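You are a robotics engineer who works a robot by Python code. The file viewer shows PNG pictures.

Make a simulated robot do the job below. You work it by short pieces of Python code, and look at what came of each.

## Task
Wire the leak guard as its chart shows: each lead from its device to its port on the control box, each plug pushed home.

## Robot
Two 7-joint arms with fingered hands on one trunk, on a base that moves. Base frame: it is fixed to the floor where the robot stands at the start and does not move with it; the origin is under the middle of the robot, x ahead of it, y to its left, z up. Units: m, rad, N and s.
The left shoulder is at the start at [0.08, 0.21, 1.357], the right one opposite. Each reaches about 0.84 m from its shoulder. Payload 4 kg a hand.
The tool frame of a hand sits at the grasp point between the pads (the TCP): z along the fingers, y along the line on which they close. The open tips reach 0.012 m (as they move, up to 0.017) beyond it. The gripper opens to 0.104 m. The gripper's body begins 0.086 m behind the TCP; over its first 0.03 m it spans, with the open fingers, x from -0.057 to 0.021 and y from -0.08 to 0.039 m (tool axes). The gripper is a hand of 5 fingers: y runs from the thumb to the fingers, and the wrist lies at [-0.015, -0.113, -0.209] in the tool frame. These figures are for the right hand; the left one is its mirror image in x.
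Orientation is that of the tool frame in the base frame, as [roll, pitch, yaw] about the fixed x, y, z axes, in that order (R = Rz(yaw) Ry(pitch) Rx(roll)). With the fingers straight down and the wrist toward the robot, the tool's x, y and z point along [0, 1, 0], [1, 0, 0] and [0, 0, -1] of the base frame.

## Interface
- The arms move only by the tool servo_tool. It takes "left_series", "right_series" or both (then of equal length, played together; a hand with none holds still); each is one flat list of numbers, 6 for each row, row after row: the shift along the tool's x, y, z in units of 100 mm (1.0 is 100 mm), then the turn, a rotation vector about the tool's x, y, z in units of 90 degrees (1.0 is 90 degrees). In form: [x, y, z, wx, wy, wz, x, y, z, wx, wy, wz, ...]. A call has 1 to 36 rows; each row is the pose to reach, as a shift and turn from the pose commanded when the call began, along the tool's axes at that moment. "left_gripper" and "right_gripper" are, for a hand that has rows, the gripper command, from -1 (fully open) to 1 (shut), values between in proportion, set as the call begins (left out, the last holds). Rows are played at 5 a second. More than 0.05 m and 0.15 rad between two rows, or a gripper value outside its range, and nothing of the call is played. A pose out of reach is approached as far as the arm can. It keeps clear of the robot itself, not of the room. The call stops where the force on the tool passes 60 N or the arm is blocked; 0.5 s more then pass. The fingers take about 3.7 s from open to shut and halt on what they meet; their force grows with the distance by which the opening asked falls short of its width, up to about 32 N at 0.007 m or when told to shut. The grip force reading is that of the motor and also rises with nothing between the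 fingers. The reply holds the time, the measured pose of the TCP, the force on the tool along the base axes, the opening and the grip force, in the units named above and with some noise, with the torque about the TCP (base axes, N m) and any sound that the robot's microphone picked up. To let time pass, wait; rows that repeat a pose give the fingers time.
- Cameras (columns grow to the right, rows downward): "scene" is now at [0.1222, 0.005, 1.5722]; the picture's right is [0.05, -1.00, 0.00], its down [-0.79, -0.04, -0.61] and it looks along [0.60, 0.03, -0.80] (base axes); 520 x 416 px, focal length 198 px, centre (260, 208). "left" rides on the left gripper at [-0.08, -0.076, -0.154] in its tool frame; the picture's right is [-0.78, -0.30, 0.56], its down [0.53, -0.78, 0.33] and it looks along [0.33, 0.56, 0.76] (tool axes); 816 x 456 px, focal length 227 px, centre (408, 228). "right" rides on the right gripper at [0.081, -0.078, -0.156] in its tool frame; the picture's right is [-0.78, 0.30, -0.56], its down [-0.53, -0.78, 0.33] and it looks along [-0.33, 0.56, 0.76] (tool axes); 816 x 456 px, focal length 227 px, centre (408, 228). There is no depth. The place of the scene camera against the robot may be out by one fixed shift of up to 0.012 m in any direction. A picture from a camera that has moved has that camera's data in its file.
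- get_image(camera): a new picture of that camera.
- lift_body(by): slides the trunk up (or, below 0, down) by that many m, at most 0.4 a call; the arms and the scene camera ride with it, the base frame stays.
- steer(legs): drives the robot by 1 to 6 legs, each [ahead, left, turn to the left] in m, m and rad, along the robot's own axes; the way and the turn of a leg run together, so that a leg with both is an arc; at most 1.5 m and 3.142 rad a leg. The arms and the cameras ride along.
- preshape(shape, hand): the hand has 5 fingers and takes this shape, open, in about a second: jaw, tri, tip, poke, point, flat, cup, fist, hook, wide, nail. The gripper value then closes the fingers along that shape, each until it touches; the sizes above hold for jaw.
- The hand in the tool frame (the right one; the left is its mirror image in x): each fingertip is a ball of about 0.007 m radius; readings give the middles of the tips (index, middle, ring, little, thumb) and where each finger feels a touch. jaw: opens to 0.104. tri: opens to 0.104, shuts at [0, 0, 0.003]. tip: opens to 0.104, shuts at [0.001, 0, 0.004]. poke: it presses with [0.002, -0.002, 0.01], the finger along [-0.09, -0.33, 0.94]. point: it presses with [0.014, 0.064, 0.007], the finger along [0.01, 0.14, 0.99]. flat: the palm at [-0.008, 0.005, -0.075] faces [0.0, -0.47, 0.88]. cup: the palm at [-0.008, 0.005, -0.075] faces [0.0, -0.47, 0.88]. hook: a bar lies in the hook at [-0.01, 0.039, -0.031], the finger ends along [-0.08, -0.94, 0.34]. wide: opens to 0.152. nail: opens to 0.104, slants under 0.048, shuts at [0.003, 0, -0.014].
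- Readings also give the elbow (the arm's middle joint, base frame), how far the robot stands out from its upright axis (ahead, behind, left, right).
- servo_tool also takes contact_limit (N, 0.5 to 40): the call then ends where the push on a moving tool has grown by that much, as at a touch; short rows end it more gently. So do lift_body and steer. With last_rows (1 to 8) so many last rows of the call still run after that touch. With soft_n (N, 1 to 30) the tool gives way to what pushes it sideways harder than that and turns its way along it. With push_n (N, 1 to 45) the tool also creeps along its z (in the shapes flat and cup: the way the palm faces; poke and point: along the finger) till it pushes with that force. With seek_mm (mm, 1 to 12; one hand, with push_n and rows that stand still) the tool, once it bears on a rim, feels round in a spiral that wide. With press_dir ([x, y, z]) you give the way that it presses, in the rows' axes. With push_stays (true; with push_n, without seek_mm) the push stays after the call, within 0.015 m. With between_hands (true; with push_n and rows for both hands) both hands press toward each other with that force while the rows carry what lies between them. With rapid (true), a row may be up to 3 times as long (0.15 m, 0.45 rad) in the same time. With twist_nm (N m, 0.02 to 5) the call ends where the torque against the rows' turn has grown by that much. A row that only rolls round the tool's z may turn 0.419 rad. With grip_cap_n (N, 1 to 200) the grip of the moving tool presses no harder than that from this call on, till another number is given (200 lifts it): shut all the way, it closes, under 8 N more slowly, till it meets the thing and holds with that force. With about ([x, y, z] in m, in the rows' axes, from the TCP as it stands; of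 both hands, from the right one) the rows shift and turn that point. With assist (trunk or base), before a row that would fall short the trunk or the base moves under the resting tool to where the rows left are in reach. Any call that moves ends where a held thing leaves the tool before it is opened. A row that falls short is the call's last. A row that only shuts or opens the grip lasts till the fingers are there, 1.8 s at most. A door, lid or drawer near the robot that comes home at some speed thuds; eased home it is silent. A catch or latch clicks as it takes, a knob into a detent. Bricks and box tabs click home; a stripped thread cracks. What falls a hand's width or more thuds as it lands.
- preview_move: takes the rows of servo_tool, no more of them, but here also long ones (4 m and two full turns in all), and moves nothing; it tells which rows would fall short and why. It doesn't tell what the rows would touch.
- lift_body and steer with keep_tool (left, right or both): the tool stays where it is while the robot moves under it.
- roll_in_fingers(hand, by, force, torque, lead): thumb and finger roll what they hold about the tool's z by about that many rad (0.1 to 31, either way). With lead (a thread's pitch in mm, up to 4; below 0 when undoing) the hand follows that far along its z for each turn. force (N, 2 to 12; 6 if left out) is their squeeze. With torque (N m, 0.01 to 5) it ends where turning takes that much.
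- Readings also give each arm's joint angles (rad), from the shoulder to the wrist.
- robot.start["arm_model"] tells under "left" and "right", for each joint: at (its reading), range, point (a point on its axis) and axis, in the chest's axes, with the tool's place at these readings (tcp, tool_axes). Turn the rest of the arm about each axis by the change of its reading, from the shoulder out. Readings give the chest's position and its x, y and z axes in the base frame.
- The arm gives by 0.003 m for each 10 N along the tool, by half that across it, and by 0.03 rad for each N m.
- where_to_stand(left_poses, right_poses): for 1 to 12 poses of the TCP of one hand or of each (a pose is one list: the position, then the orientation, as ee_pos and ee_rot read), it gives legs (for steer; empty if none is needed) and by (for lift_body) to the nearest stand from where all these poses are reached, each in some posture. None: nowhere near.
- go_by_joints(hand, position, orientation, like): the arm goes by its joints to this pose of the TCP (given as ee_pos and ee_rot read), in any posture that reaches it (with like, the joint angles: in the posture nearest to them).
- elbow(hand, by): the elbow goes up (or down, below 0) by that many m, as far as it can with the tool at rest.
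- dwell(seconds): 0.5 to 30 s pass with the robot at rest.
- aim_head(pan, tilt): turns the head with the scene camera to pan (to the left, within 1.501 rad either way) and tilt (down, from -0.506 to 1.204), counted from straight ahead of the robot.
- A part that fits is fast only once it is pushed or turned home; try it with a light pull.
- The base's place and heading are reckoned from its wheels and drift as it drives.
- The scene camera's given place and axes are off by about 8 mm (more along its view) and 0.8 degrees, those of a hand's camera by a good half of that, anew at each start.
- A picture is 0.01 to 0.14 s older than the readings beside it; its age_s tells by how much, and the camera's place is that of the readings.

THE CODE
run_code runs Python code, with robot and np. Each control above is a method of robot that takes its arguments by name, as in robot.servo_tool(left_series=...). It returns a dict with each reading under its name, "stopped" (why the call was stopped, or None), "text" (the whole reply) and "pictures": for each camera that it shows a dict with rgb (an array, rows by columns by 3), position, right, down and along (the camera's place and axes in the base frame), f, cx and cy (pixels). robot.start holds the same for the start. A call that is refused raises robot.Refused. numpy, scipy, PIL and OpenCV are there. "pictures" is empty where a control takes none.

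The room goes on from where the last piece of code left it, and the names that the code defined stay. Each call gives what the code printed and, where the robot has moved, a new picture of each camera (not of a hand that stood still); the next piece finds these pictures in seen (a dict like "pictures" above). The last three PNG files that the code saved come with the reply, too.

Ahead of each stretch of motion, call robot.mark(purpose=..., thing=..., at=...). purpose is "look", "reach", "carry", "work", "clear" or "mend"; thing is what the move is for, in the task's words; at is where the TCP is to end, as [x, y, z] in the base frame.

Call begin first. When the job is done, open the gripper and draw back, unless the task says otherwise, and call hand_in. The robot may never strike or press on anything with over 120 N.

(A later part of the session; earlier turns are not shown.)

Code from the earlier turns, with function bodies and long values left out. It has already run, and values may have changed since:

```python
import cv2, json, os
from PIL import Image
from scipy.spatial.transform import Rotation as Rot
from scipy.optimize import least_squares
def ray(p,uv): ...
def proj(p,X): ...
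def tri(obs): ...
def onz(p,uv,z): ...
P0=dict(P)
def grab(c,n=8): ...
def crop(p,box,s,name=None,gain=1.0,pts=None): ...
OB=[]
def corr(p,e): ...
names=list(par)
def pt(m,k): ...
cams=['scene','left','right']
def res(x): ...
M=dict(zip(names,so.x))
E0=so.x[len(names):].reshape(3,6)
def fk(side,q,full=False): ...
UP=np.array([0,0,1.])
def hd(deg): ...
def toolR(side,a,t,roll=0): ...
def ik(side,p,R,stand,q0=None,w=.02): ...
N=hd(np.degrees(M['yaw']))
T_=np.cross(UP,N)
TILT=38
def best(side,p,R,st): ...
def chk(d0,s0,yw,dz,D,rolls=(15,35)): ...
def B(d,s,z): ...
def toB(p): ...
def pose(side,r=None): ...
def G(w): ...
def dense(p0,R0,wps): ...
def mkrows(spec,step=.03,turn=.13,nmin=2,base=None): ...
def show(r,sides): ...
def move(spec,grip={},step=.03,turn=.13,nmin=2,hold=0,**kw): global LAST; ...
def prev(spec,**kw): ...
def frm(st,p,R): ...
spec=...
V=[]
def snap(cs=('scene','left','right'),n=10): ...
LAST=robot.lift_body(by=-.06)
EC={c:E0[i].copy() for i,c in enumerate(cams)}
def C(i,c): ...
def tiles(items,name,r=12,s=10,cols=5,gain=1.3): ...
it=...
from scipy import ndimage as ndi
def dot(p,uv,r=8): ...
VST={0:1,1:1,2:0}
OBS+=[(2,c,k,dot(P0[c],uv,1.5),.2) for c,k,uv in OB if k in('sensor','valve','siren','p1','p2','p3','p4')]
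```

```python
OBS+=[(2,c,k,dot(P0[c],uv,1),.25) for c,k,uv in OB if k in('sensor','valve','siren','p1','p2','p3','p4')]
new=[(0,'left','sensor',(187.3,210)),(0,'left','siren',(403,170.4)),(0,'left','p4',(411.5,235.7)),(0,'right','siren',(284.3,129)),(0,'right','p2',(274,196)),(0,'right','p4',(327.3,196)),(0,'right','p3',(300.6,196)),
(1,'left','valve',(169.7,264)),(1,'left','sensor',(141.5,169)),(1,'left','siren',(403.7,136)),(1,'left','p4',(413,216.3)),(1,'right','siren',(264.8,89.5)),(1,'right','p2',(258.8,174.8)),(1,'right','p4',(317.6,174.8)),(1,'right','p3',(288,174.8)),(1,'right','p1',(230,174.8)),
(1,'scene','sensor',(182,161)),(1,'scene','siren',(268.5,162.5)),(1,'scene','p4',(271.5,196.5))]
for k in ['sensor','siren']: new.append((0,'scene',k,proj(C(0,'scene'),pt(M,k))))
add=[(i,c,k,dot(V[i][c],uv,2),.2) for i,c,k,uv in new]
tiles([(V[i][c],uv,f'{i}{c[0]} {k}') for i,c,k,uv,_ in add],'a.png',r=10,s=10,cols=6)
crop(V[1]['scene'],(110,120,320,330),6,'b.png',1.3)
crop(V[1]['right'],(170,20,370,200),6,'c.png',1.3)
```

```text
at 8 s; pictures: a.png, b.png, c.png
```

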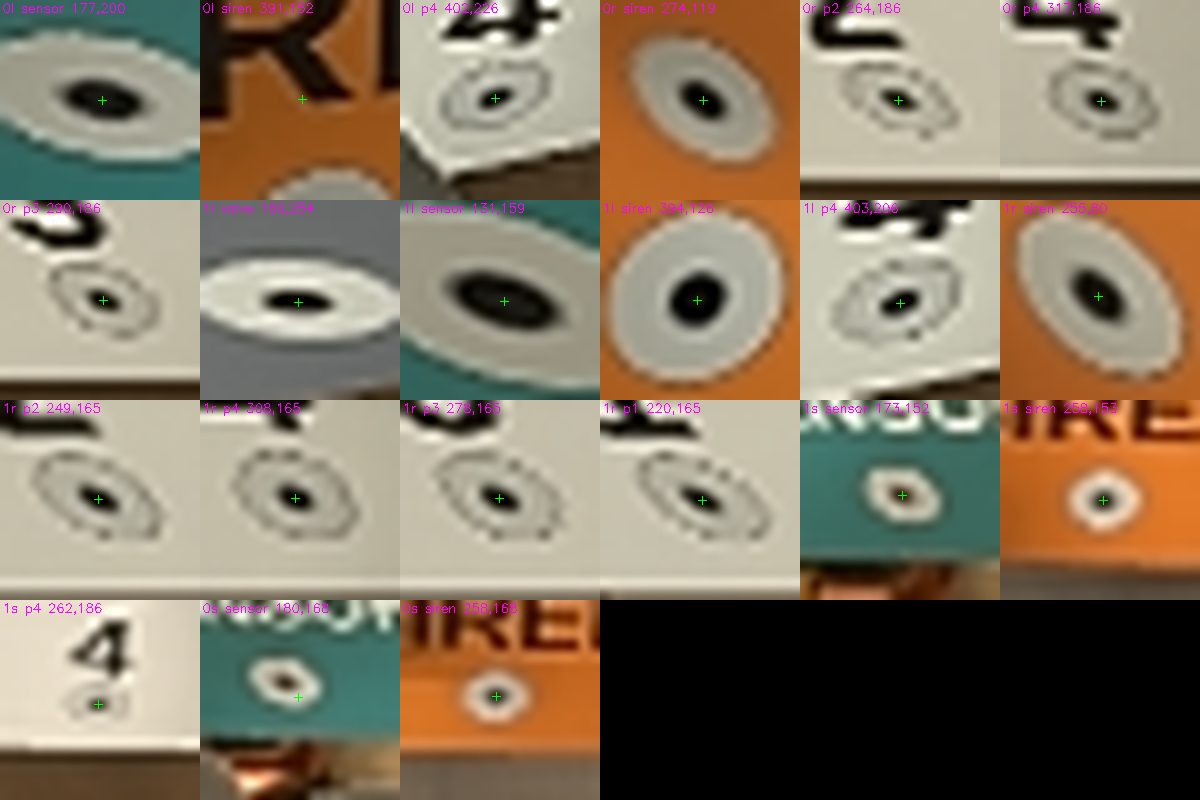

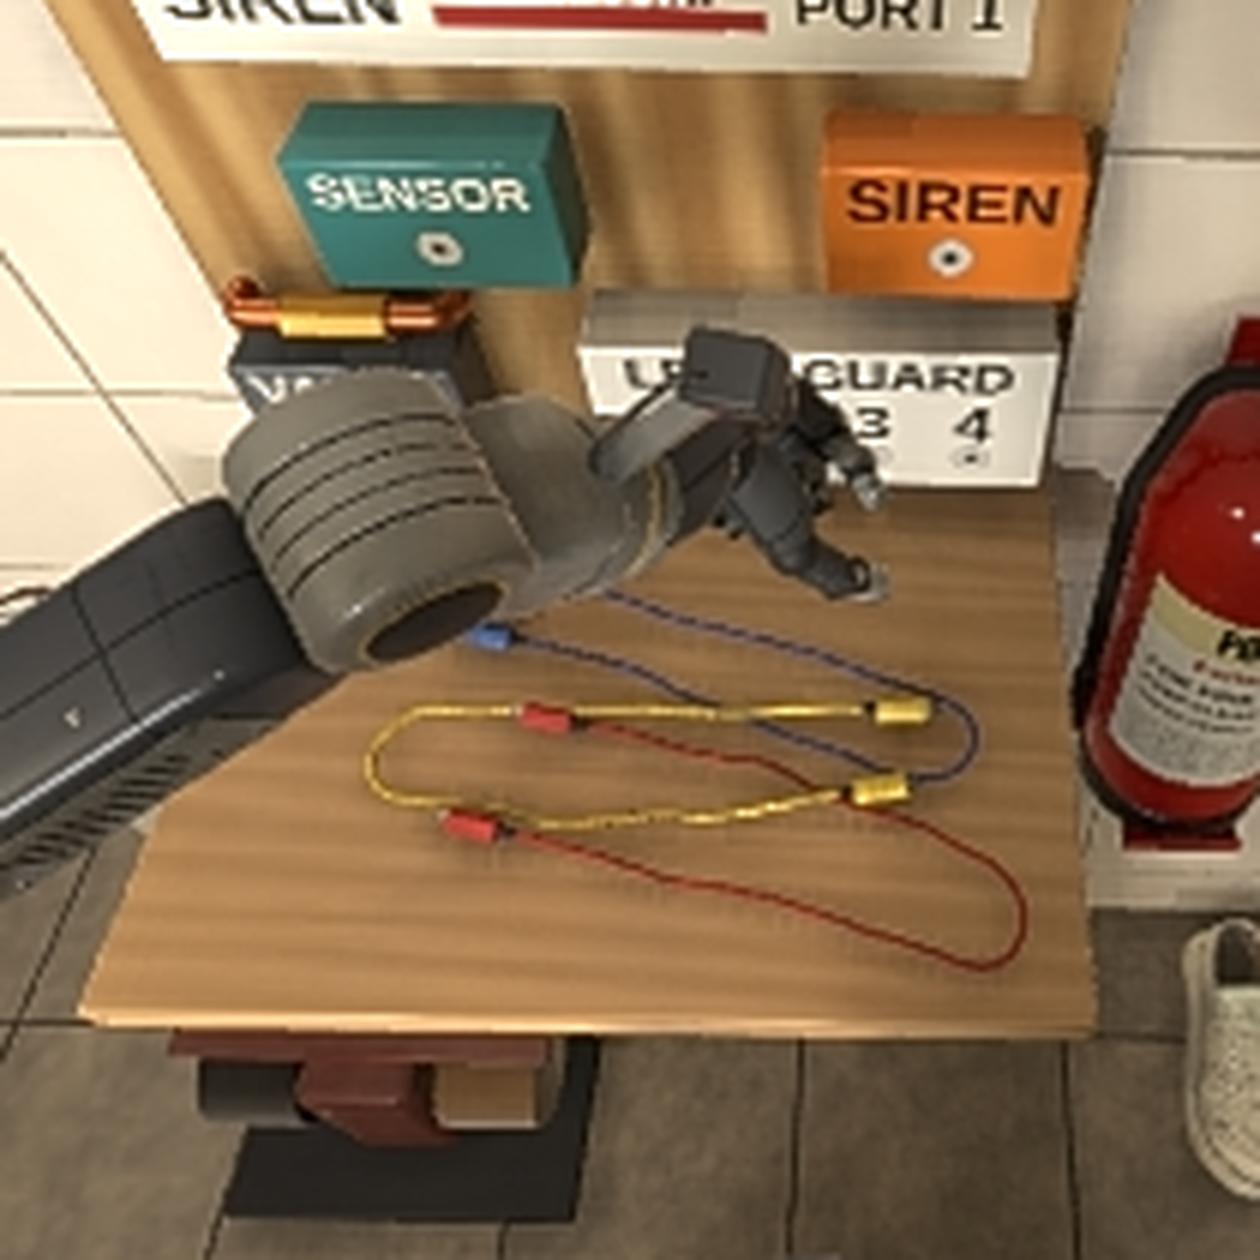

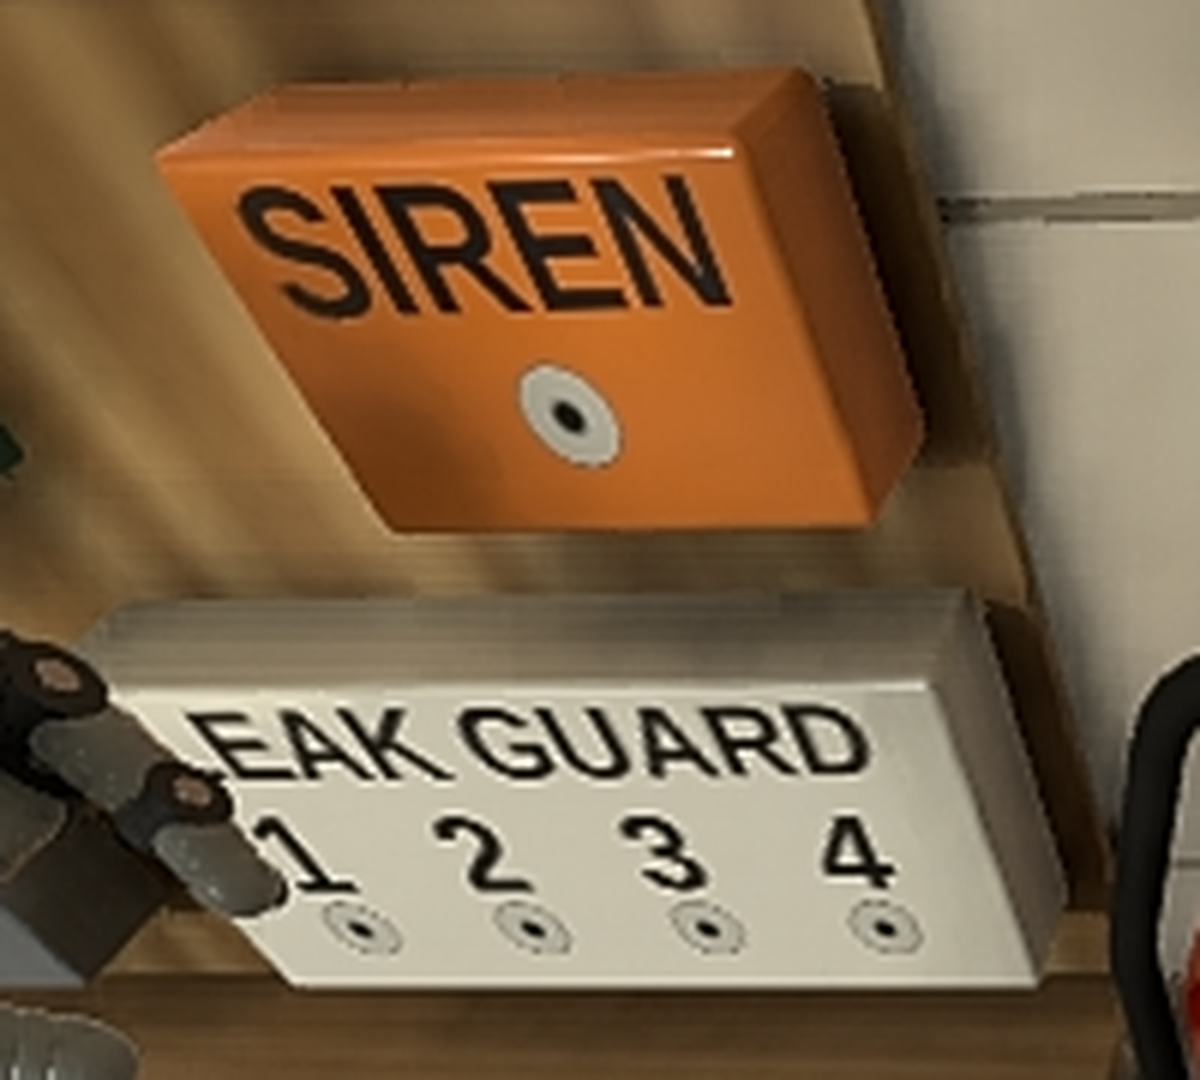

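```python
add=[a for a in add if a[:3] not in[(0,'left','siren'),(0,'scene','sensor')]]+[(0,'left','siren',np.array([403.1,170.4]),.2),(0,'scene','sensor',np.array([188.5,174.2]),.2)]
OBS+=add
def addobs(i,c,D,o,s,sg=.35):
    for k,v in D.items(): OBS.append((i,c,k,np.array(v)/s+o,sg))
addobs(1,'right',dict(bA=(518,121),bB=(399,221),rA=(421,356),rB=(201,542),yA=(1024,345),yB=(928,482)),[100,190],5.5)
addobs(1,'left',dict(yB=(577,627)),[350,280],9)
addobs(1,'scene',dict(rA=(546,717),rB=(470,826),yA=(902,711),yB=(880,789),nl=(80,1010),nr=(1097,1025)),[110,120],6)
CUR=1
SG=np.array([[.007]*3+[.01]*3+[.002],[.004]*3+[.006]*3+[.002],[.004]*3+[.006]*3+[.002]])
def drift(p,d):
    if d is None: return p
    Rz=Rot.from_rotvec([0,0,d[2]]).as_matrix();q=dict(p);c=np.array([.15,.05,0])
    q['position']=Rz@(p['position']-c)+c+[d[0],d[1],0]
    for k in('right','down','along'):q[k]=Rz@p[k]
    return q
EXTRA=[]
def BA(verbose=True):
    global M,EC,N,T_,DR,VN
    vs=sorted({(o[0],o[1]) for o in OBS});sts=sorted({VST[v[0]] for v in vs}-{CUR});n=len(names)
    def un(x):
        return dict(zip(names,x)),x[n:n+21].reshape(3,7),dict(zip(sts,x[n+21:n+21+3*len(sts)].reshape(-1,3))),dict(zip(vs,x[n+21+3*len(sts):].reshape(-1,6)))
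    def f(x):
        m,E,D,Nn=un(x);Q={v:drift(corr(V[v[0]][v[1]],E[cams.index(v[1])]+np.r_[Nn[v],0]),D.get(VST[v[0]])) for v in vs}
        X={k:pt(m,k) for k in {o[2] for o in OBS}}
        r=[(proj(Q[i,c],X[k])-uv)/sg for i,c,k,uv,sg in OBS]
        r+=[(E/SG).ravel()]+[d/[.008,.008,.015] for d in D.values()]+[v/np.array([.0004]*3+[.001]*3) for v in Nn.values()]
        r+=[np.array([m['cd']-m[b+'d'] for b in 'eiv'])/.001]+[np.atleast_1d(e(m)) for e in EXTRA]
        return np.concatenate(r)
    x0=np.r_[[M[k] for k in names],np.concatenate([np.r_[EC[c],0][:7] for c in cams]),np.zeros(3*len(sts)+6*len(vs))]
    so=least_squares(f,x0,loss='soft_l1',f_scale=2,x_scale=.001,max_nfev=15);M,E,DR,VN=un(so.x);EC={c:E[i] for i,c in enumerate(cams)}
    N=hd(np.degrees(M['yaw']));T_=np.cross(UP,N);sd=np.sqrt(np.diag(np.linalg.pinv(so.jac.T@so.jac)))
    r=so.fun[:2*len(OBS)].reshape(-1,2)
    print('rms',r.std(),[(o[:3],np.round(x*o[4],1).tolist()) for o,x in zip(OBS,r) if np.abs(x).max()>2.5])
    if verbose:
        print({k:(round(float(M[k]),4),round(float(sd[names.index(k)]*1000),1)) for k in ['yaw','zt','cd','cs','czs','pp','vd','vs','vzs','ed','es','ezs','id','is','izs','yAd','yAs']});print(E,DR)
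BA()
```

```text
rms 1.7490527240547555 [((2, 'left', 'nr'), [0.7, -1.3]), ((2, 'left', 'eTR'), [0.4, 1.7]), ((2, 'right', 'iBL'), [-1.3, 0.4]), ((2, 'right', 'vTR'), [-2.2, 0.4]), ((2, 'scene', 'valve'), [-1.2, 0.5]), ((2, 'right', 'valve'), [0.6, 0.0]), ((0, 'scene', 'siren'), [-0.0, -0.5]), ((0, 'left', 'siren'), [-0.2, 4.7]), ((0, 'scene', 'sensor'), [0.0, 1.6])]
{'yaw': (-0.2544, 3.0), 'zt': (0.8621, 2.8), 'cd': (0.7521, 3.6), 'cs': (0.0945, 2.7), 'czs': (0.9315, 2.4), 'pp': (0.0616, 0.4), 'vd': (0.7517, 3.6), 'vs': (0.3751, 3.4), 'vzs': (0.9344, 2.7), 'ed': (0.7521, 3.5), 'es': (0.2898, 3.0), 'ezs': (1.0916, 1.9), 'id': (0.7519, 3.5), 'is': (0.0228, 2.5), 'izs': (1.0911, 1.8), 'yAd': (0.606, 3.3), 'yAs': (0.0436, 2.6)}
[[-0.0035  0.0087  0.0081  0.0021  0.0087 -0.0112  0.0006]
 [-0.0016 -0.0017 -0.0057  0.0068  0.0032  0.0069 -0.    ]
 [ 0.0038 -0.0027  0.0026  0.0015 -0.0017 -0.0046  0.0005]] {0: array([-0.0022,  0.0024,  0.0017])}
at 8 s; pictures: none, as the robot has not moved
```

```python
OBS=[a for a in OBS if a[:3] not in[(0,'left','siren'),(0,'scene','sensor'),(2,'scene','valve'),(2,'right','vTR'),(2,'left','eTR')]]+[(0,'left','siren',dot(V[0]['left'],(403.1,175.4),1),.2),(0,'scene','sensor',dot(V[0]['scene'],(188.5,176.2),1),.2)]
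BA()
a=hd(-103);tg=pt(M,'yA')-a*.03+UP*.05
robot.mark(purpose='reach',thing='yellow lead',at=pt(M,'yA').tolist())
move(dict(left=[(tg,toolR('left',a,TILT))]))
snap();print(LAST['left_fingertips'])
crop(V[-1]['left'],(350,200,480,330),9,'a.png',1.5,pts=[proj(C(-1,'left'),pt(M,'yA'))])
crop(V[-1]['right'],(150,150,350,310),6,'b.png',1.7)
```

```text
rms 0.6806990435532421 []
{'yaw': (-0.2562, 2.8), 'zt': (0.8756, 2.3), 'cd': (0.7438, 3.7), 'cs': (0.0957, 2.5), 'czs': (0.9437, 2.0), 'pp': (0.0606, 0.3), 'vd': (0.7433, 3.7), 'vs': (0.372, 3.1), 'vzs': (0.9457, 2.3), 'ed': (0.7435, 3.6), 'es': (0.2872, 2.8), 'ezs': (1.101, 1.6), 'id': (0.7439, 3.6), 'is': (0.0251, 2.3), 'izs': (1.1002, 1.5), 'yAd': (0.6001, 3.5), 'yAs': (0.0452, 2.4)}
[[-0.0027  0.0076  0.0085  0.0042  0.0071 -0.012   0.0001]
 [-0.0008 -0.0041 -0.0117  0.0029  0.0027  0.0063 -0.0002]
 [ 0.0018 -0.0041 -0.0028  0.0016 -0.0038 -0.0049  0.0002]] {0: array([-0.0009,  0.0021,  0.0001])}
t 10.0 stopped: None
  left [ 0.5984 -0.0795  0.9336] B [0.599  0.0747 0.9336] F(B) [-0.5  0.3 -0.4] w 0.0376 g 0.0 q [1.21, 0.7, -1.916, 1.854, 0.414, -0.709, 1.222]
  > left joints allow a turn about the tool's z of: [5.76, -2.269]
  err left [-0.3 -0.4 -0. ] [ 0.11 -0.1   0.  ]
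view 3
[[-0.0006, 0.0243, 0.004], [0.009, -0.0037, -0.0467], [0.0244, -0.0066, -0.0566], [0.0357, -0.0084, -0.063], [-0.0012, -0.0264, 0.0033]]
at 10 s; pictures: scene, left, a.png, b.png
```

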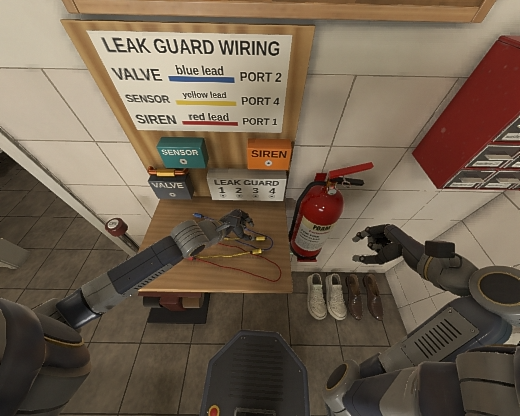

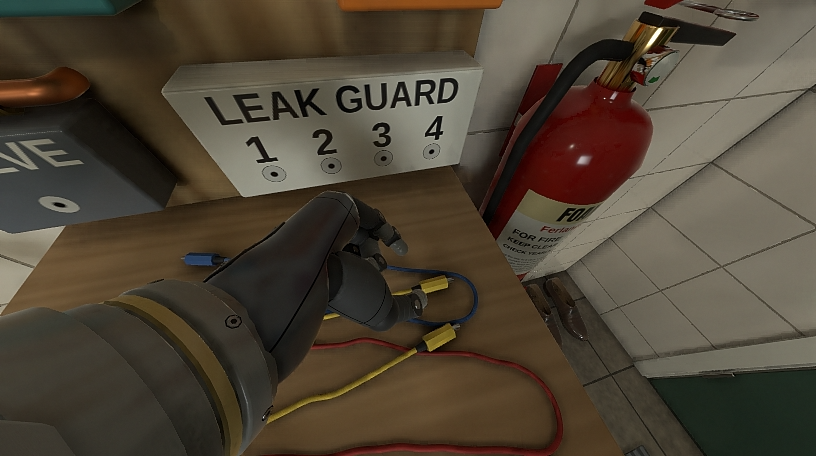

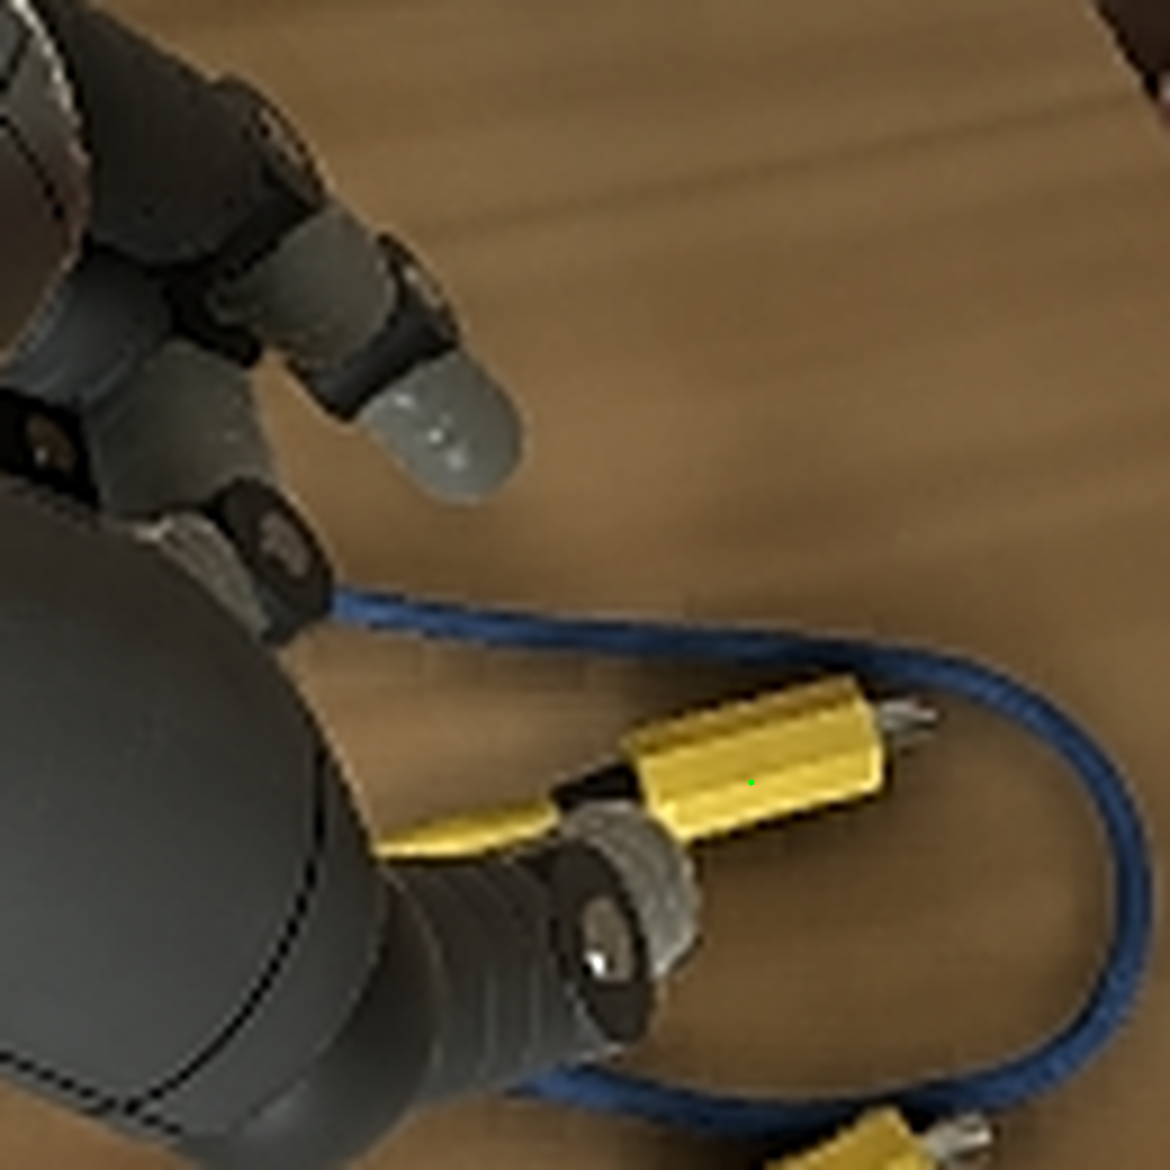

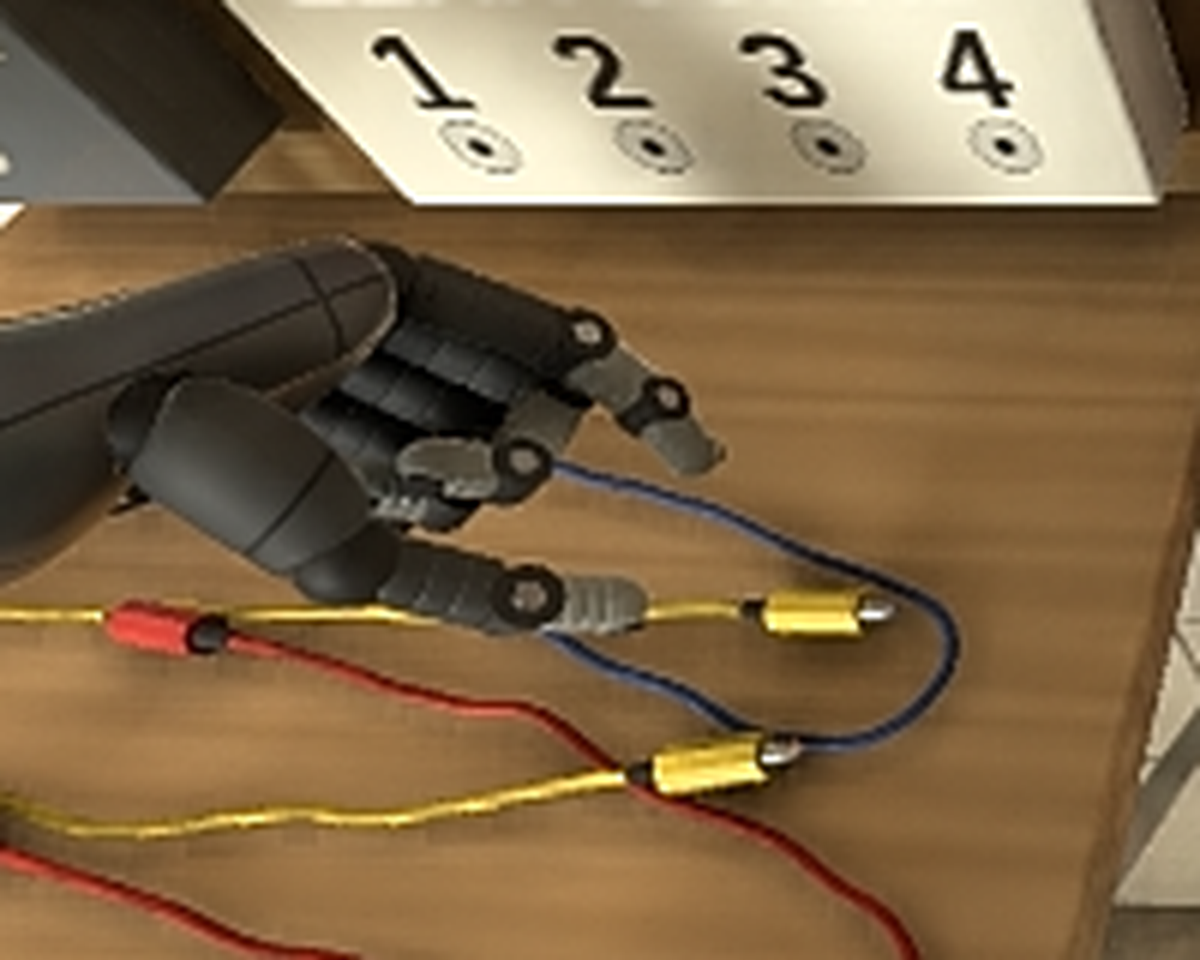

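```python
FIX={}
_pt=pt
def pt(m,k): return FIX[k] if k in FIX else _pt(m,k)
def tipw(i,side,j):
    p,R=pose(side,V[i]['r']);k=f'F{i}{side[0]}{j}';FIX[k]=p+R@np.array(V[i]['r'][side+'_fingertips'][j]);return k
def autosock(i,c,ks,r=4,sg=.2):
    a=[(i,c,k,dot(V[i][c],proj(C(i,c),pt(M,k)),r),sg) for k in ks];OBS.extend(a);return [(V[i][c],x[3],f'{i}{c[0]} {x[2]}') for x in a]
it=autosock(3,'left',['valve','p1','p2','p3','p4'])+autosock(3,'scene',['valve','p1','p2','p3','p4'],1)
addobs(3,'left',dict(yA=(757,760)),[350,200],9)
tiles(it,'a.png',r=10,s=10,cols=5)
BA()
it=[]
for i,c,s in [(3,'left','left'),(3,'right','left'),(1,'right','right'),(1,'left','right'),(1,'right','left'),(1,'scene','left'),(1,'scene','right')]:
    for j in (0,4):
        k=tipw(i,s,j);uv=proj(C(i,c),FIX[k]);it.append((V[i][c],uv,f'{c[0]} {k}'));print(i,c,k,uv)
for k in ['yB','bA']: uv=proj(C(3,'left'),pt(M,k));it.append((V[3]['left'],uv,k));print(k,uv)
tiles(it,'b.png',r=20,s=8,cols=4,gain=1.8)
```

```text
Traceback (most recent call last):
  File "code16", line 12, in <module>
    BA()
    ~~^^
  File "code14", line 20, in BA
    vs=sorted({(o[0],o[1]) for o in OBS});sts=sorted({VST[v[0]] for v in vs}-{CUR});n=len(names)
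                                                      ~~~^^^^^^
KeyError: 3
at 10 s; pictures: a.png
```

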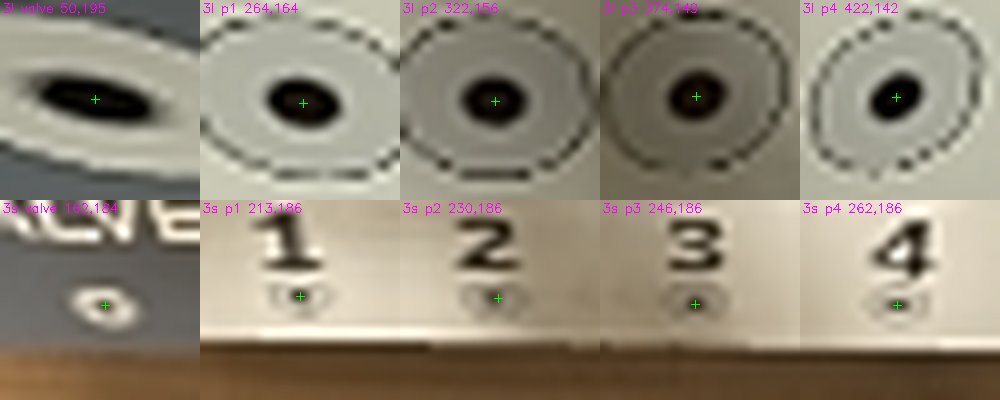

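```python
VST[3]=1
def snap(cs=('scene','left','right'),n=10):
    d={c:grab(c,n) for c in cs};d['r']=LAST;V.append(d);VST[len(V)-1]=CUR;print('view',len(V)-1);return len(V)-1
BA()
it=[]
for i,c,s in [(3,'left','left'),(3,'right','left'),(1,'right','right'),(1,'left','right'),(1,'right','left'),(1,'scene','left'),(1,'scene','right')]:
    for j in (0,4):
        k=tipw(i,s,j);uv=proj(C(i,c),FIX[k]);it.append((V[i][c],uv,f'{c[0]} {k}'));print(i,c,k,uv)
for k in ['yB','bA']: uv=proj(C(3,'left'),pt(M,k));it.append((V[3]['left'],uv,k));print(k,uv)
tiles(it,'b.png',r=20,s=8,cols=4,gain=1.8)
```

```text
rms 0.7047810861200025 [((3, 'scene', 'p2'), [-0.6, 0.1])]
{'yaw': (-0.2561, 2.7), 'zt': (0.8783, 1.7), 'cd': (0.7418, 3.4), 'cs': (0.0953, 2.3), 'czs': (0.946, 1.5), 'pp': (0.0602, 0.2), 'vd': (0.7423, 3.4), 'vs': (0.3711, 2.6), 'vzs': (0.9461, 1.7), 'ed': (0.7417, 3.4), 'es': (0.2857, 2.5), 'ezs': (1.1019, 1.4), 'id': (0.7419, 3.3), 'is': (0.0251, 2.3), 'izs': (1.1015, 1.3), 'yAd': (0.5996, 3.3), 'yAs': (0.0448, 2.3)}
[[-0.0026  0.0075  0.0102  0.004   0.0071 -0.0133  0.0002]
 [-0.0002 -0.0035 -0.012   0.0024  0.0021  0.0059  0.0005]
 [ 0.0007 -0.0041 -0.0025  0.0022 -0.0045 -0.0055  0.    ]] {0: array([-0.0004,  0.0008,  0.0004])}
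3 left F3l0 [403.6919 251.0106]
3 left F3l4 [421.9692 302.3803]
3 right F3l0 [264.0077 226.7492]
3 right F3l4 [251.4515 251.8599]
1 right F1r0 [414.1637 251.4637]
1 right F1r4 [396.0375 304.7012]
1 left F1r0 [696.5468 291.2641]
1 left F1r4 [746.9316 353.1185]
1 right F1l0 [206.898  168.6894]
1 right F1l4 [180.98   198.5928]
1 scene F1l0 [255.965  203.3152]
1 scene F1l4 [256.1188 218.0419]
1 scene F1r0 [355.4921 239.9093]
1 scene F1r4 [356.0325 258.1312]
yB [439.2474 338.4021]
bA [200.6078 259.8796]
at 10 s; pictures: b.png
```

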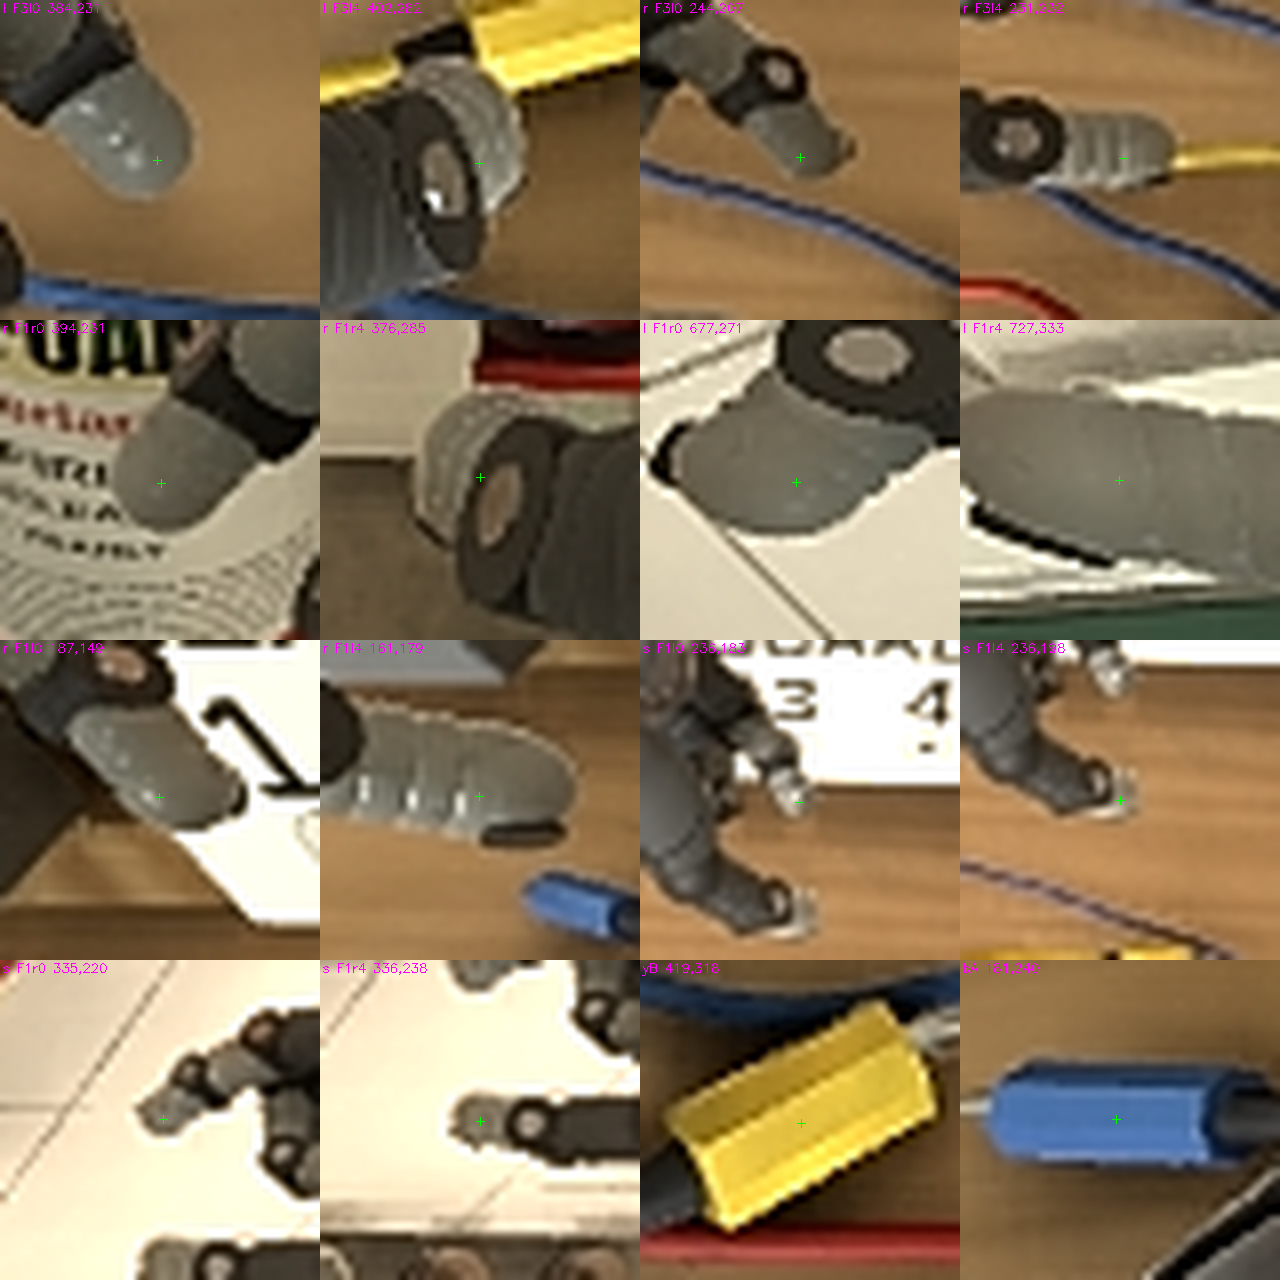

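```python
for i,c,k,uv,sg in [(3,'left','F3l0',(401.25,248.9),.7),(3,'left','F3l4',(418.9,299.5),1.5),(3,'right','F3l0',(265.5,225),.6),(3,'right','F3l4',(252.9,250.8),.6),(1,'right','F1r0',(414.9,250.8),.7),(1,'right','F1r4',(396.4,303.8),1.5),(1,'left','F1r0',(692.3,290.8),1.5),(1,'left','F1r4',(739.5,351),2.5),(1,'right','F1l0',(209.3,167.1),.8),(1,'right','F1l4',(184.8,197.3),.9),(1,'scene','F1l0',(255.4,202.6),.6),(1,'scene','F1r0',(355.3,239),.5),(1,'scene','F1r4',(355.5,258),.5),(3,'left','yB',(439.3,337.4),.4),(3,'left','bA',(201,259.1),.6)]:
    OBS.append((i,c,k,np.array(uv),sg))
BA()
q=C(3,'left');z=M['zt']+.008
f=lambda u,v: onz(q,np.array([u,v])/9+[350,200],z)
print('tip',toB(f(938,715)),'front',toB(f(872,732)),'back',toB(f(645,793)),'relief',toB(f(556,812)))
print('edge far',toB(f(622,742)),toB(f(850,678)),'edge near',toB(f(688,840)),toB(f(880,786)))
for A,Bq in [((622,742),(850,678)),((688,840),(880,786))]:
    d=f(*Bq)-f(*A);print(np.degrees(np.arctan2(d[1],d[0])))
print(pt(M,'yA'),np.linalg.norm(pt(M,'yA')-q['position']))
```

```text
rms 0.7033608699591817 [((2, 'scene', 'vTR'), [-1.3, 0.7]), ((3, 'scene', 'p2'), [-0.5, 0.1])]
{'yaw': (-0.2539, 2.1), 'zt': (0.881, 0.9), 'cd': (0.7377, 0.8), 'cs': (0.0932, 1.4), 'czs': (0.9485, 0.7), 'pp': (0.0599, 0.2), 'vd': (0.7382, 1.0), 'vs': (0.3676, 1.7), 'vzs': (0.9485, 1.0), 'ed': (0.7377, 0.9), 'es': (0.2826, 1.6), 'ezs': (1.1036, 0.8), 'id': (0.7377, 0.8), 'is': (0.0233, 1.4), 'izs': (1.1033, 0.6), 'yAd': (0.5963, 0.6), 'yAs': (0.0429, 1.4)}
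[[-0.0007  0.0087  0.0098  0.0035  0.0048 -0.015   0.0001]
 [ 0.0019 -0.0023 -0.0144  0.0012 -0.      0.0038  0.0012]
 [ 0.0001 -0.003  -0.0045  0.0021 -0.0054 -0.0074  0.0005]] {0: array([-0.0004,  0.0005,  0.0005])}
tip [0.597  0.0193 0.889 ] front [0.5971 0.0278 0.889 ] back [0.5969 0.0562 0.889 ] relief [0.5974 0.0668 0.889 ]
edge far [0.6035 0.0569 0.889 ] [0.6042 0.0278 0.889 ] edge near [0.5903 0.0531 0.889 ] [0.5906 0.0293 0.889 ]
-103.22832525691074
-103.84478722379623
[ 0.588  -0.1082  0.889 ] 0.24820221791306465
at 10 s; pictures: none, as the robot has not moved
```

```python
PC=dict(left=np.array([-.001,-.0008,.004]),right=np.array([.001,-.0005,.004]))
a=hd(-103.6);Rg=toolR('left',a,TILT);pc=B(.5968,.0424,.889)
tcp=lambda side,c,R: c-R@PC[side]
move(dict(left=[(tcp('left',pc-a*.02+UP*.012,Rg),Rg)]),grip=dict(left=G(.020)),step=.012)
print(LAST['left_fingertips'])
move(dict(left=[(tcp('left',pc-a*.016-UP*.004,Rg),Rg)]),step=.0025,contact_limit=2.5)
i=snap();p,R=pose('left');print('pinch centre',toB(p+R@PC['left']))
crop(V[-1]['left'],(350,210,480,340),9,'a.png',1.5)
crop(V[-1]['right'],(190,190,330,310),8,'b.png',1.7)
```

```text
t 11.2 stopped: None
  left [ 0.5955 -0.0865  0.9037] B [0.5981 0.0658 0.9037] F(B) [-0.4 -0.2  0.4] w 0.0211 g 0.1 q [1.211, 0.649, -1.957, 1.772, 0.372, -0.639, 1.206]
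  > left joints allow a turn about the tool's z of: [5.76, -2.443]
  err left [ 0.9 -0.1  0.2] [0.11 0.14 0.08]
[[-0.0016, 0.0069, 0.0001], [0.0081, -0.004, -0.0481], [0.0253, -0.0067, -0.0568], [0.0361, -0.0081, -0.0634], [-0.0008, -0.0074, -0.0001]]
t 13.2 stopped: stopped in row 8 (left hand): the force on the tool changed by as much as was asked; the commanded pose now lies on the row's line, as far along as the tool got
  left [ 0.5943 -0.0887  0.8933] B [0.5975 0.0634 0.8933] F(B) [-0.  -0.3  0.1] w 0.0201 g 0.0 q [1.216, 0.627, -1.97, 1.744, 0.349, -0.614, 1.201]
  > left joints allow a turn about the tool's z of: [5.76, -2.618]
  > stopped in row 8 (left hand): the force on the tool changed by as much as was asked; the commanded pose now lies on the row's line, as far along as the tool got
  err left [0.7 1.6 5.8] [0.13 0.23 0.06]
view 4
pinch centre [0.5968 0.0601 0.8908]
at 13 s; pictures: scene, left, a.png, b.png
```

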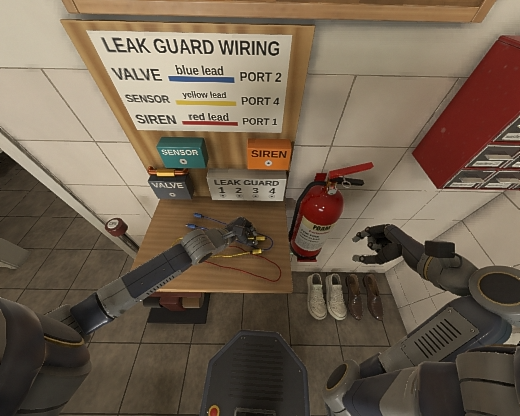

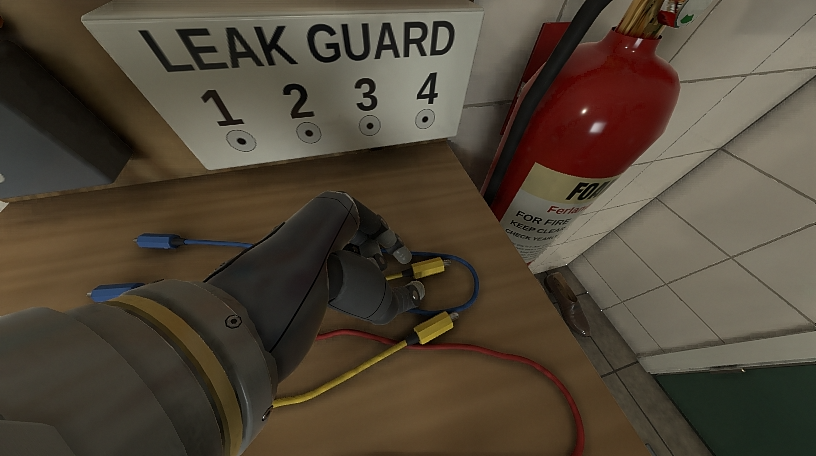

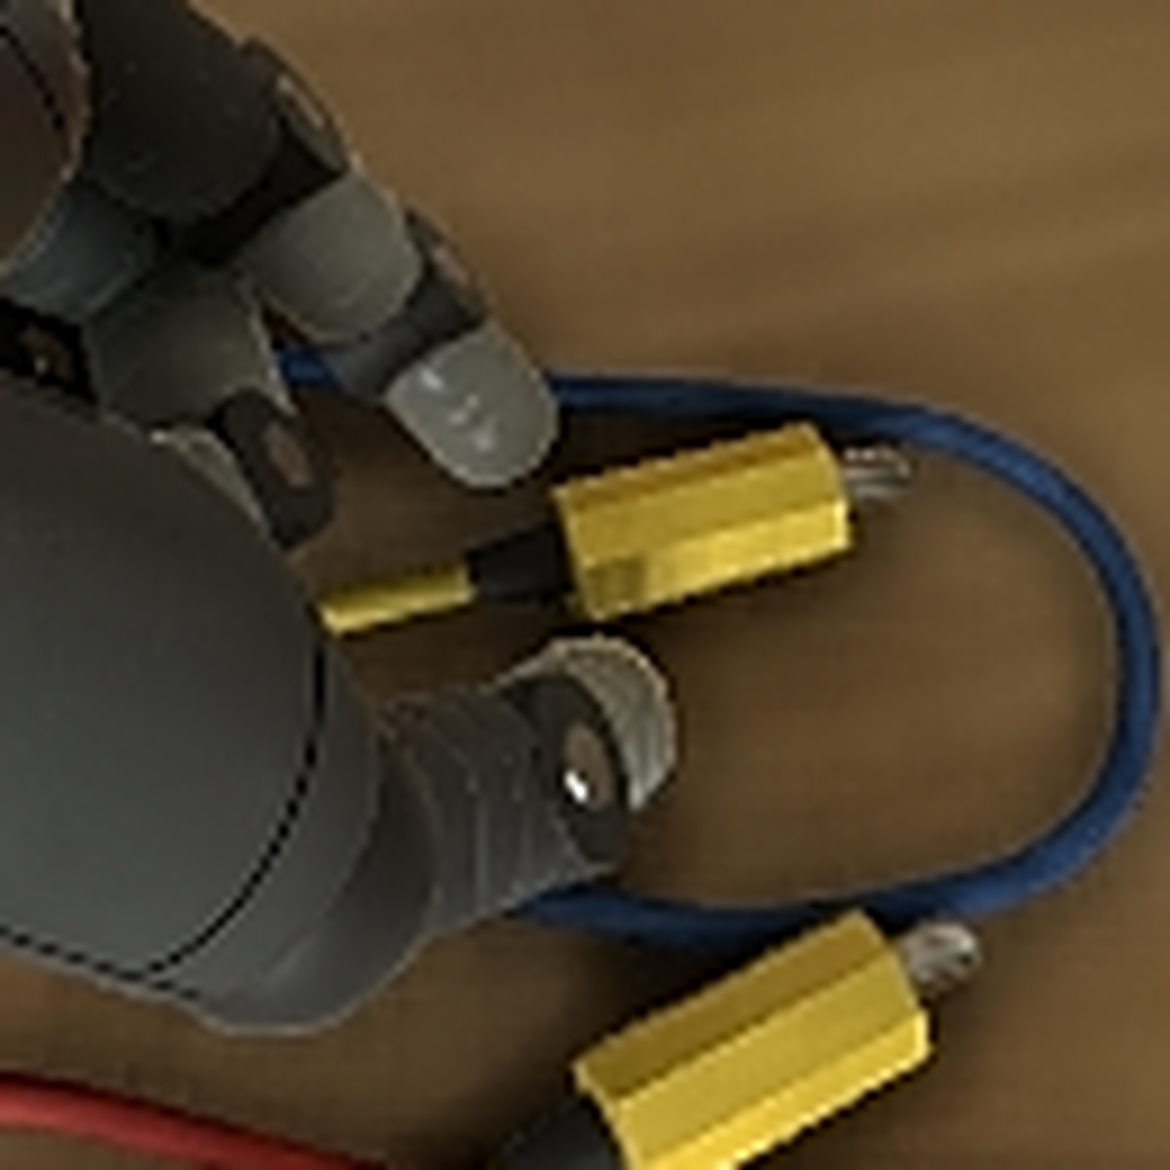

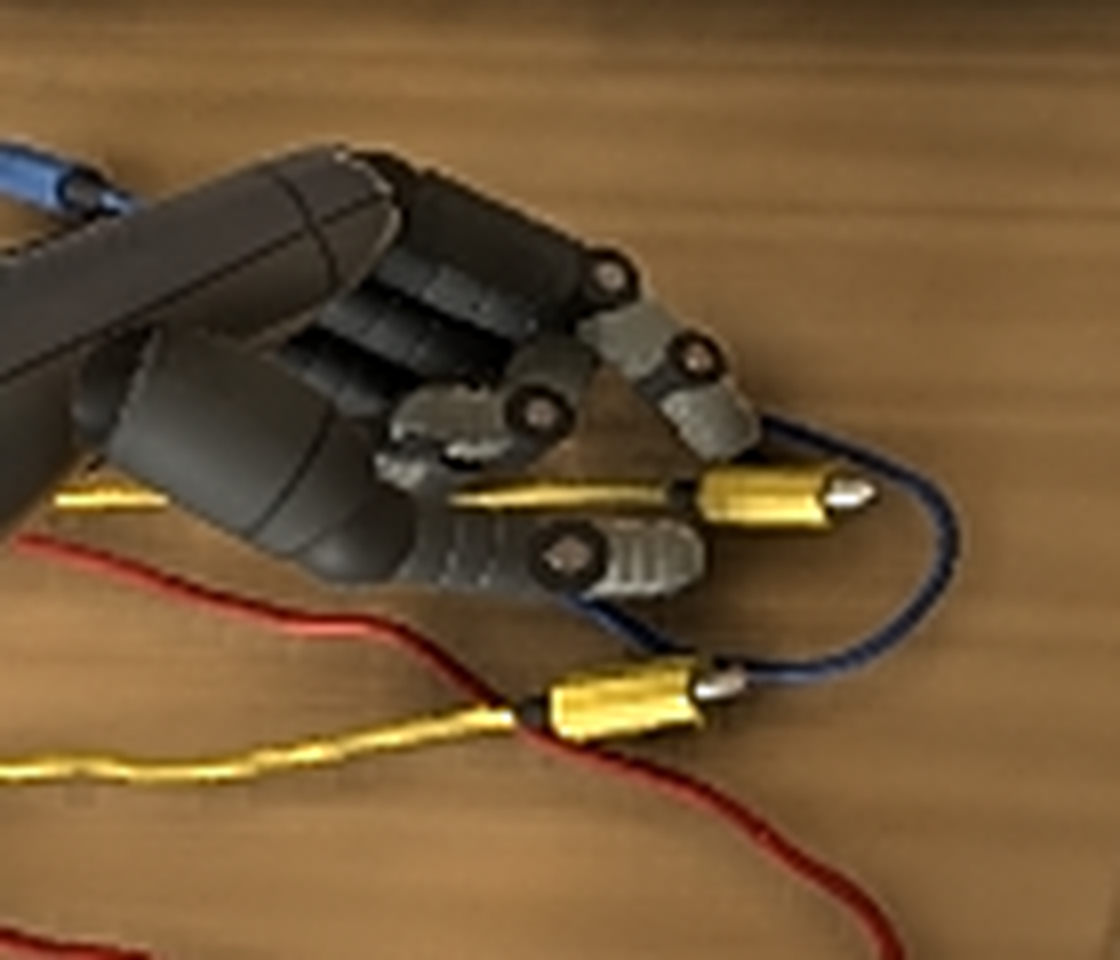

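```python
print(LAST['text'])
it=autosock(4,'left',['p1','p2','p3','p4'])
addobs(4,'left',dict(yA=(703,521),),[350,210],9)
BA()
q=C(4,'left');z=M['zt']+.008
f=lambda u,v: onz(q,np.array([u,v])/9+[350,210],z)
print('tip',toB(f(912,468)),'front',toB(f(833,485)),'back',toB(f(573,555)),'relief',toB(f(470,577)))
print('edge far',toB(f(554,490)),toB(f(810,421)),'edge near',toB(f(592,621)),toB(f(853,547)))
for A,Bq in [((554,490),(810,421)),((592,621),(853,547))]:
    d=f(*Bq)-f(*A);print(np.degrees(np.arctan2(d[1],d[0])))
p,R=pose('left');print('pinch centre',toB(p+R@PC['left']),toB(pt(M,'yA')))
```

```text
clock: 13.2
left_ee_pos: [0.5943, -0.0887, 0.8933]
left_ee_rot: [-3.136, 0.662, 1.338]
left_force: [-0.1, -0.3, 0.1]
left_moment: [0.01, -0.01, -0.02]
left_width: 0.0201
left_grip_force: 0.0
left_shape: tip
left_fingertips: [[0.0001, 0.0156, 0.0043], [0.0089, -0.0034, -0.0469], [0.0254, -0.0069, -0.0549], [0.0372, -0.008, -0.0627], [0.0006, -0.0182, 0.0033]]
left_joint angles: [1.216, 0.627, -1.97, 1.744, 0.349, -0.614, 1.201]
left_elbow: [0.3835, 0.3462, 1.0607]
right_ee_pos: [0.4164, -0.3039, 1.0594]
right_ee_rot: [-3.141, -0.665, 1.047]
right_force: [0.7, 0.1, -0.1]
right_moment: [-0.01, 0.02, -0.03]
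right_width: 0.0335
right_grip_force: 0.2
right_shape: tip
right_fingertips: [[-0.0001, 0.0256, 0.0039], [-0.0091, -0.0031, -0.0466], [-0.0244, -0.0063, -0.0552], [-0.0353, -0.0083, -0.0616], [0.0002, -0.0253, 0.0029]]
right_joint angles: [1.881, -0.056, -1.082, 2.342, 0.833, -1.854, 0.079]
right_elbow: [0.16, -0.1779, 1.0004]
left joints allow a turn about the tool's z of: [5.76, -2.618]
trunk travel left (down, up): [-0.672, 0.168]
robot x, y, heading: [0.1465, 0.0121, -0.305]
stands out: [0.498, 0.27, 0.463, 0.393]
chest position: [0.1506, 0.0125, 1.2969]
chest axes: [[0.9539, -0.3002, -0.0016], [0.3002, 0.9539, -0.0001], [0.0016, -0.0004, 1.0]]
head pan, tilt: [0.052, 0.918]
stopped in row 8 (left hand): the force on the tool changed by as much as was asked; the commanded pose now lies on the row's line, as far along as the tool got
rms 0.6963840489525819 [((2, 'scene', 'vTR'), [-1.3, 0.7]), ((3, 'scene', 'p2'), [-0.5, 0.1])]
{'yaw': (-0.254, 2.0), 'zt': (0.881, 0.9), 'cd': (0.7378, 0.7), 'cs': (0.0934, 1.4), 'czs': (0.9483, 0.7), 'pp': (0.0599, 0.1), 'vd': (0.7382, 0.9), 'vs': (0.3679, 1.7), 'vzs': (0.9484, 0.9), 'ed': (0.7377, 0.9), 'es': (0.2829, 1.5), 'ezs': (1.1036, 0.8), 'id': (0.7378, 0.7), 'is': (0.0235, 1.4), 'izs': (1.1033, 0.6), 'yAd': (0.5965, 0.6), 'yAs': (0.043, 1.3)}
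[[-0.0008  0.0088  0.0096  0.0036  0.0049 -0.015   0.0001]
 [ 0.0019 -0.0022 -0.0145  0.0014  0.      0.0037  0.0012]
 [ 0.0001 -0.003  -0.0045  0.002  -0.0053 -0.0074  0.0005]] {0: array([-0.0005,  0.0005,  0.0006])}
tip [0.5966 0.0204 0.889 ] front [0.5969 0.029  0.889 ] back [0.5965 0.057  0.889 ] relief [0.597  0.0675 0.889 ]
edge far [0.6039 0.0567 0.889 ] [0.6045 0.0286 0.889 ] edge near [0.5894 0.0572 0.889 ] [0.5899 0.0296 0.889 ]
-103.32538739591892
-103.38245809190401
pinch centre [0.5968 0.0602 0.8908] [0.5965 0.043  0.889 ]
at 13 s; pictures: none, as the robot has not moved
```

```python
PC['left']=np.array([0,-.001,.0038]);PC['right']=np.array([0,0,.0036])
a=hd(-103.4);Rg=toolR('left',a,TILT);pc=B(.5967,.044,.8908)
move(dict(left=[(tcp('left',pc,Rg),Rg)]),step=.006)
def grip(side,g,n=1,**kw):
    global LAST
    LAST=robot.servo_tool(**{side+'_series':[0.]*6*n,side+'_gripper':g},**kw);show(LAST,[side]);print(LAST[side+'_fingertips'])
grip('left',1,grip_cap_n=20)
i=snap();p,R=pose('left');print('pinch centre',toB(p+R@PC['left']))
crop(V[-1]['left'],(370,230,460,320),12,'a.png',1.5)
crop(V[-1]['right'],(240,210,330,300),12,'b.png',1.7)
```

```text
t 14.5 stopped: None
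  left [ 0.5904 -0.1053  0.8918] B [0.5979 0.0464 0.8918] F(B) [0.3 0.6 0.7] w 0.0202 g 0.0 q [1.183, 0.569, -1.943, 1.73, 0.3, -0.63, 1.208]
  > left joints allow a turn about the tool's z of: [5.76, -2.618]
  err left [ 0.3  0.  -2. ] [-0.57 -0.21 -0.01]
t 15.8 stopped: None
  left [ 0.5904 -0.1055  0.8918] B [0.598  0.0462 0.8918] F(B) [-1.1  1.  -0.3] w 0.009 g 20.2 q [1.183, 0.569, -1.943, 1.731, 0.3, -0.63, 1.208]
  > left_mean force: [0.03, -0.03, 0.09]
  > left_touch: [[-0.0001, 0.0062, 0.0044], -, -, -, [-0.0008, -0.0064, 0.0039]]
  > right_mean force: [0.11, -0.25, 0.1]
  > left joints allow a turn about the tool's z of: [5.76, -2.618]
[[-0.0012, 0.0097, 0.004], [0.0091, -0.0031, -0.0521], [0.0249, -0.0065, -0.0596], [0.0359, -0.0082, -0.0658], [0.0, -0.0109, 0.0018]]
view 5
pinch centre [0.597  0.0439 0.8888]
at 16 s; pictures: scene, left, a.png, b.png
```

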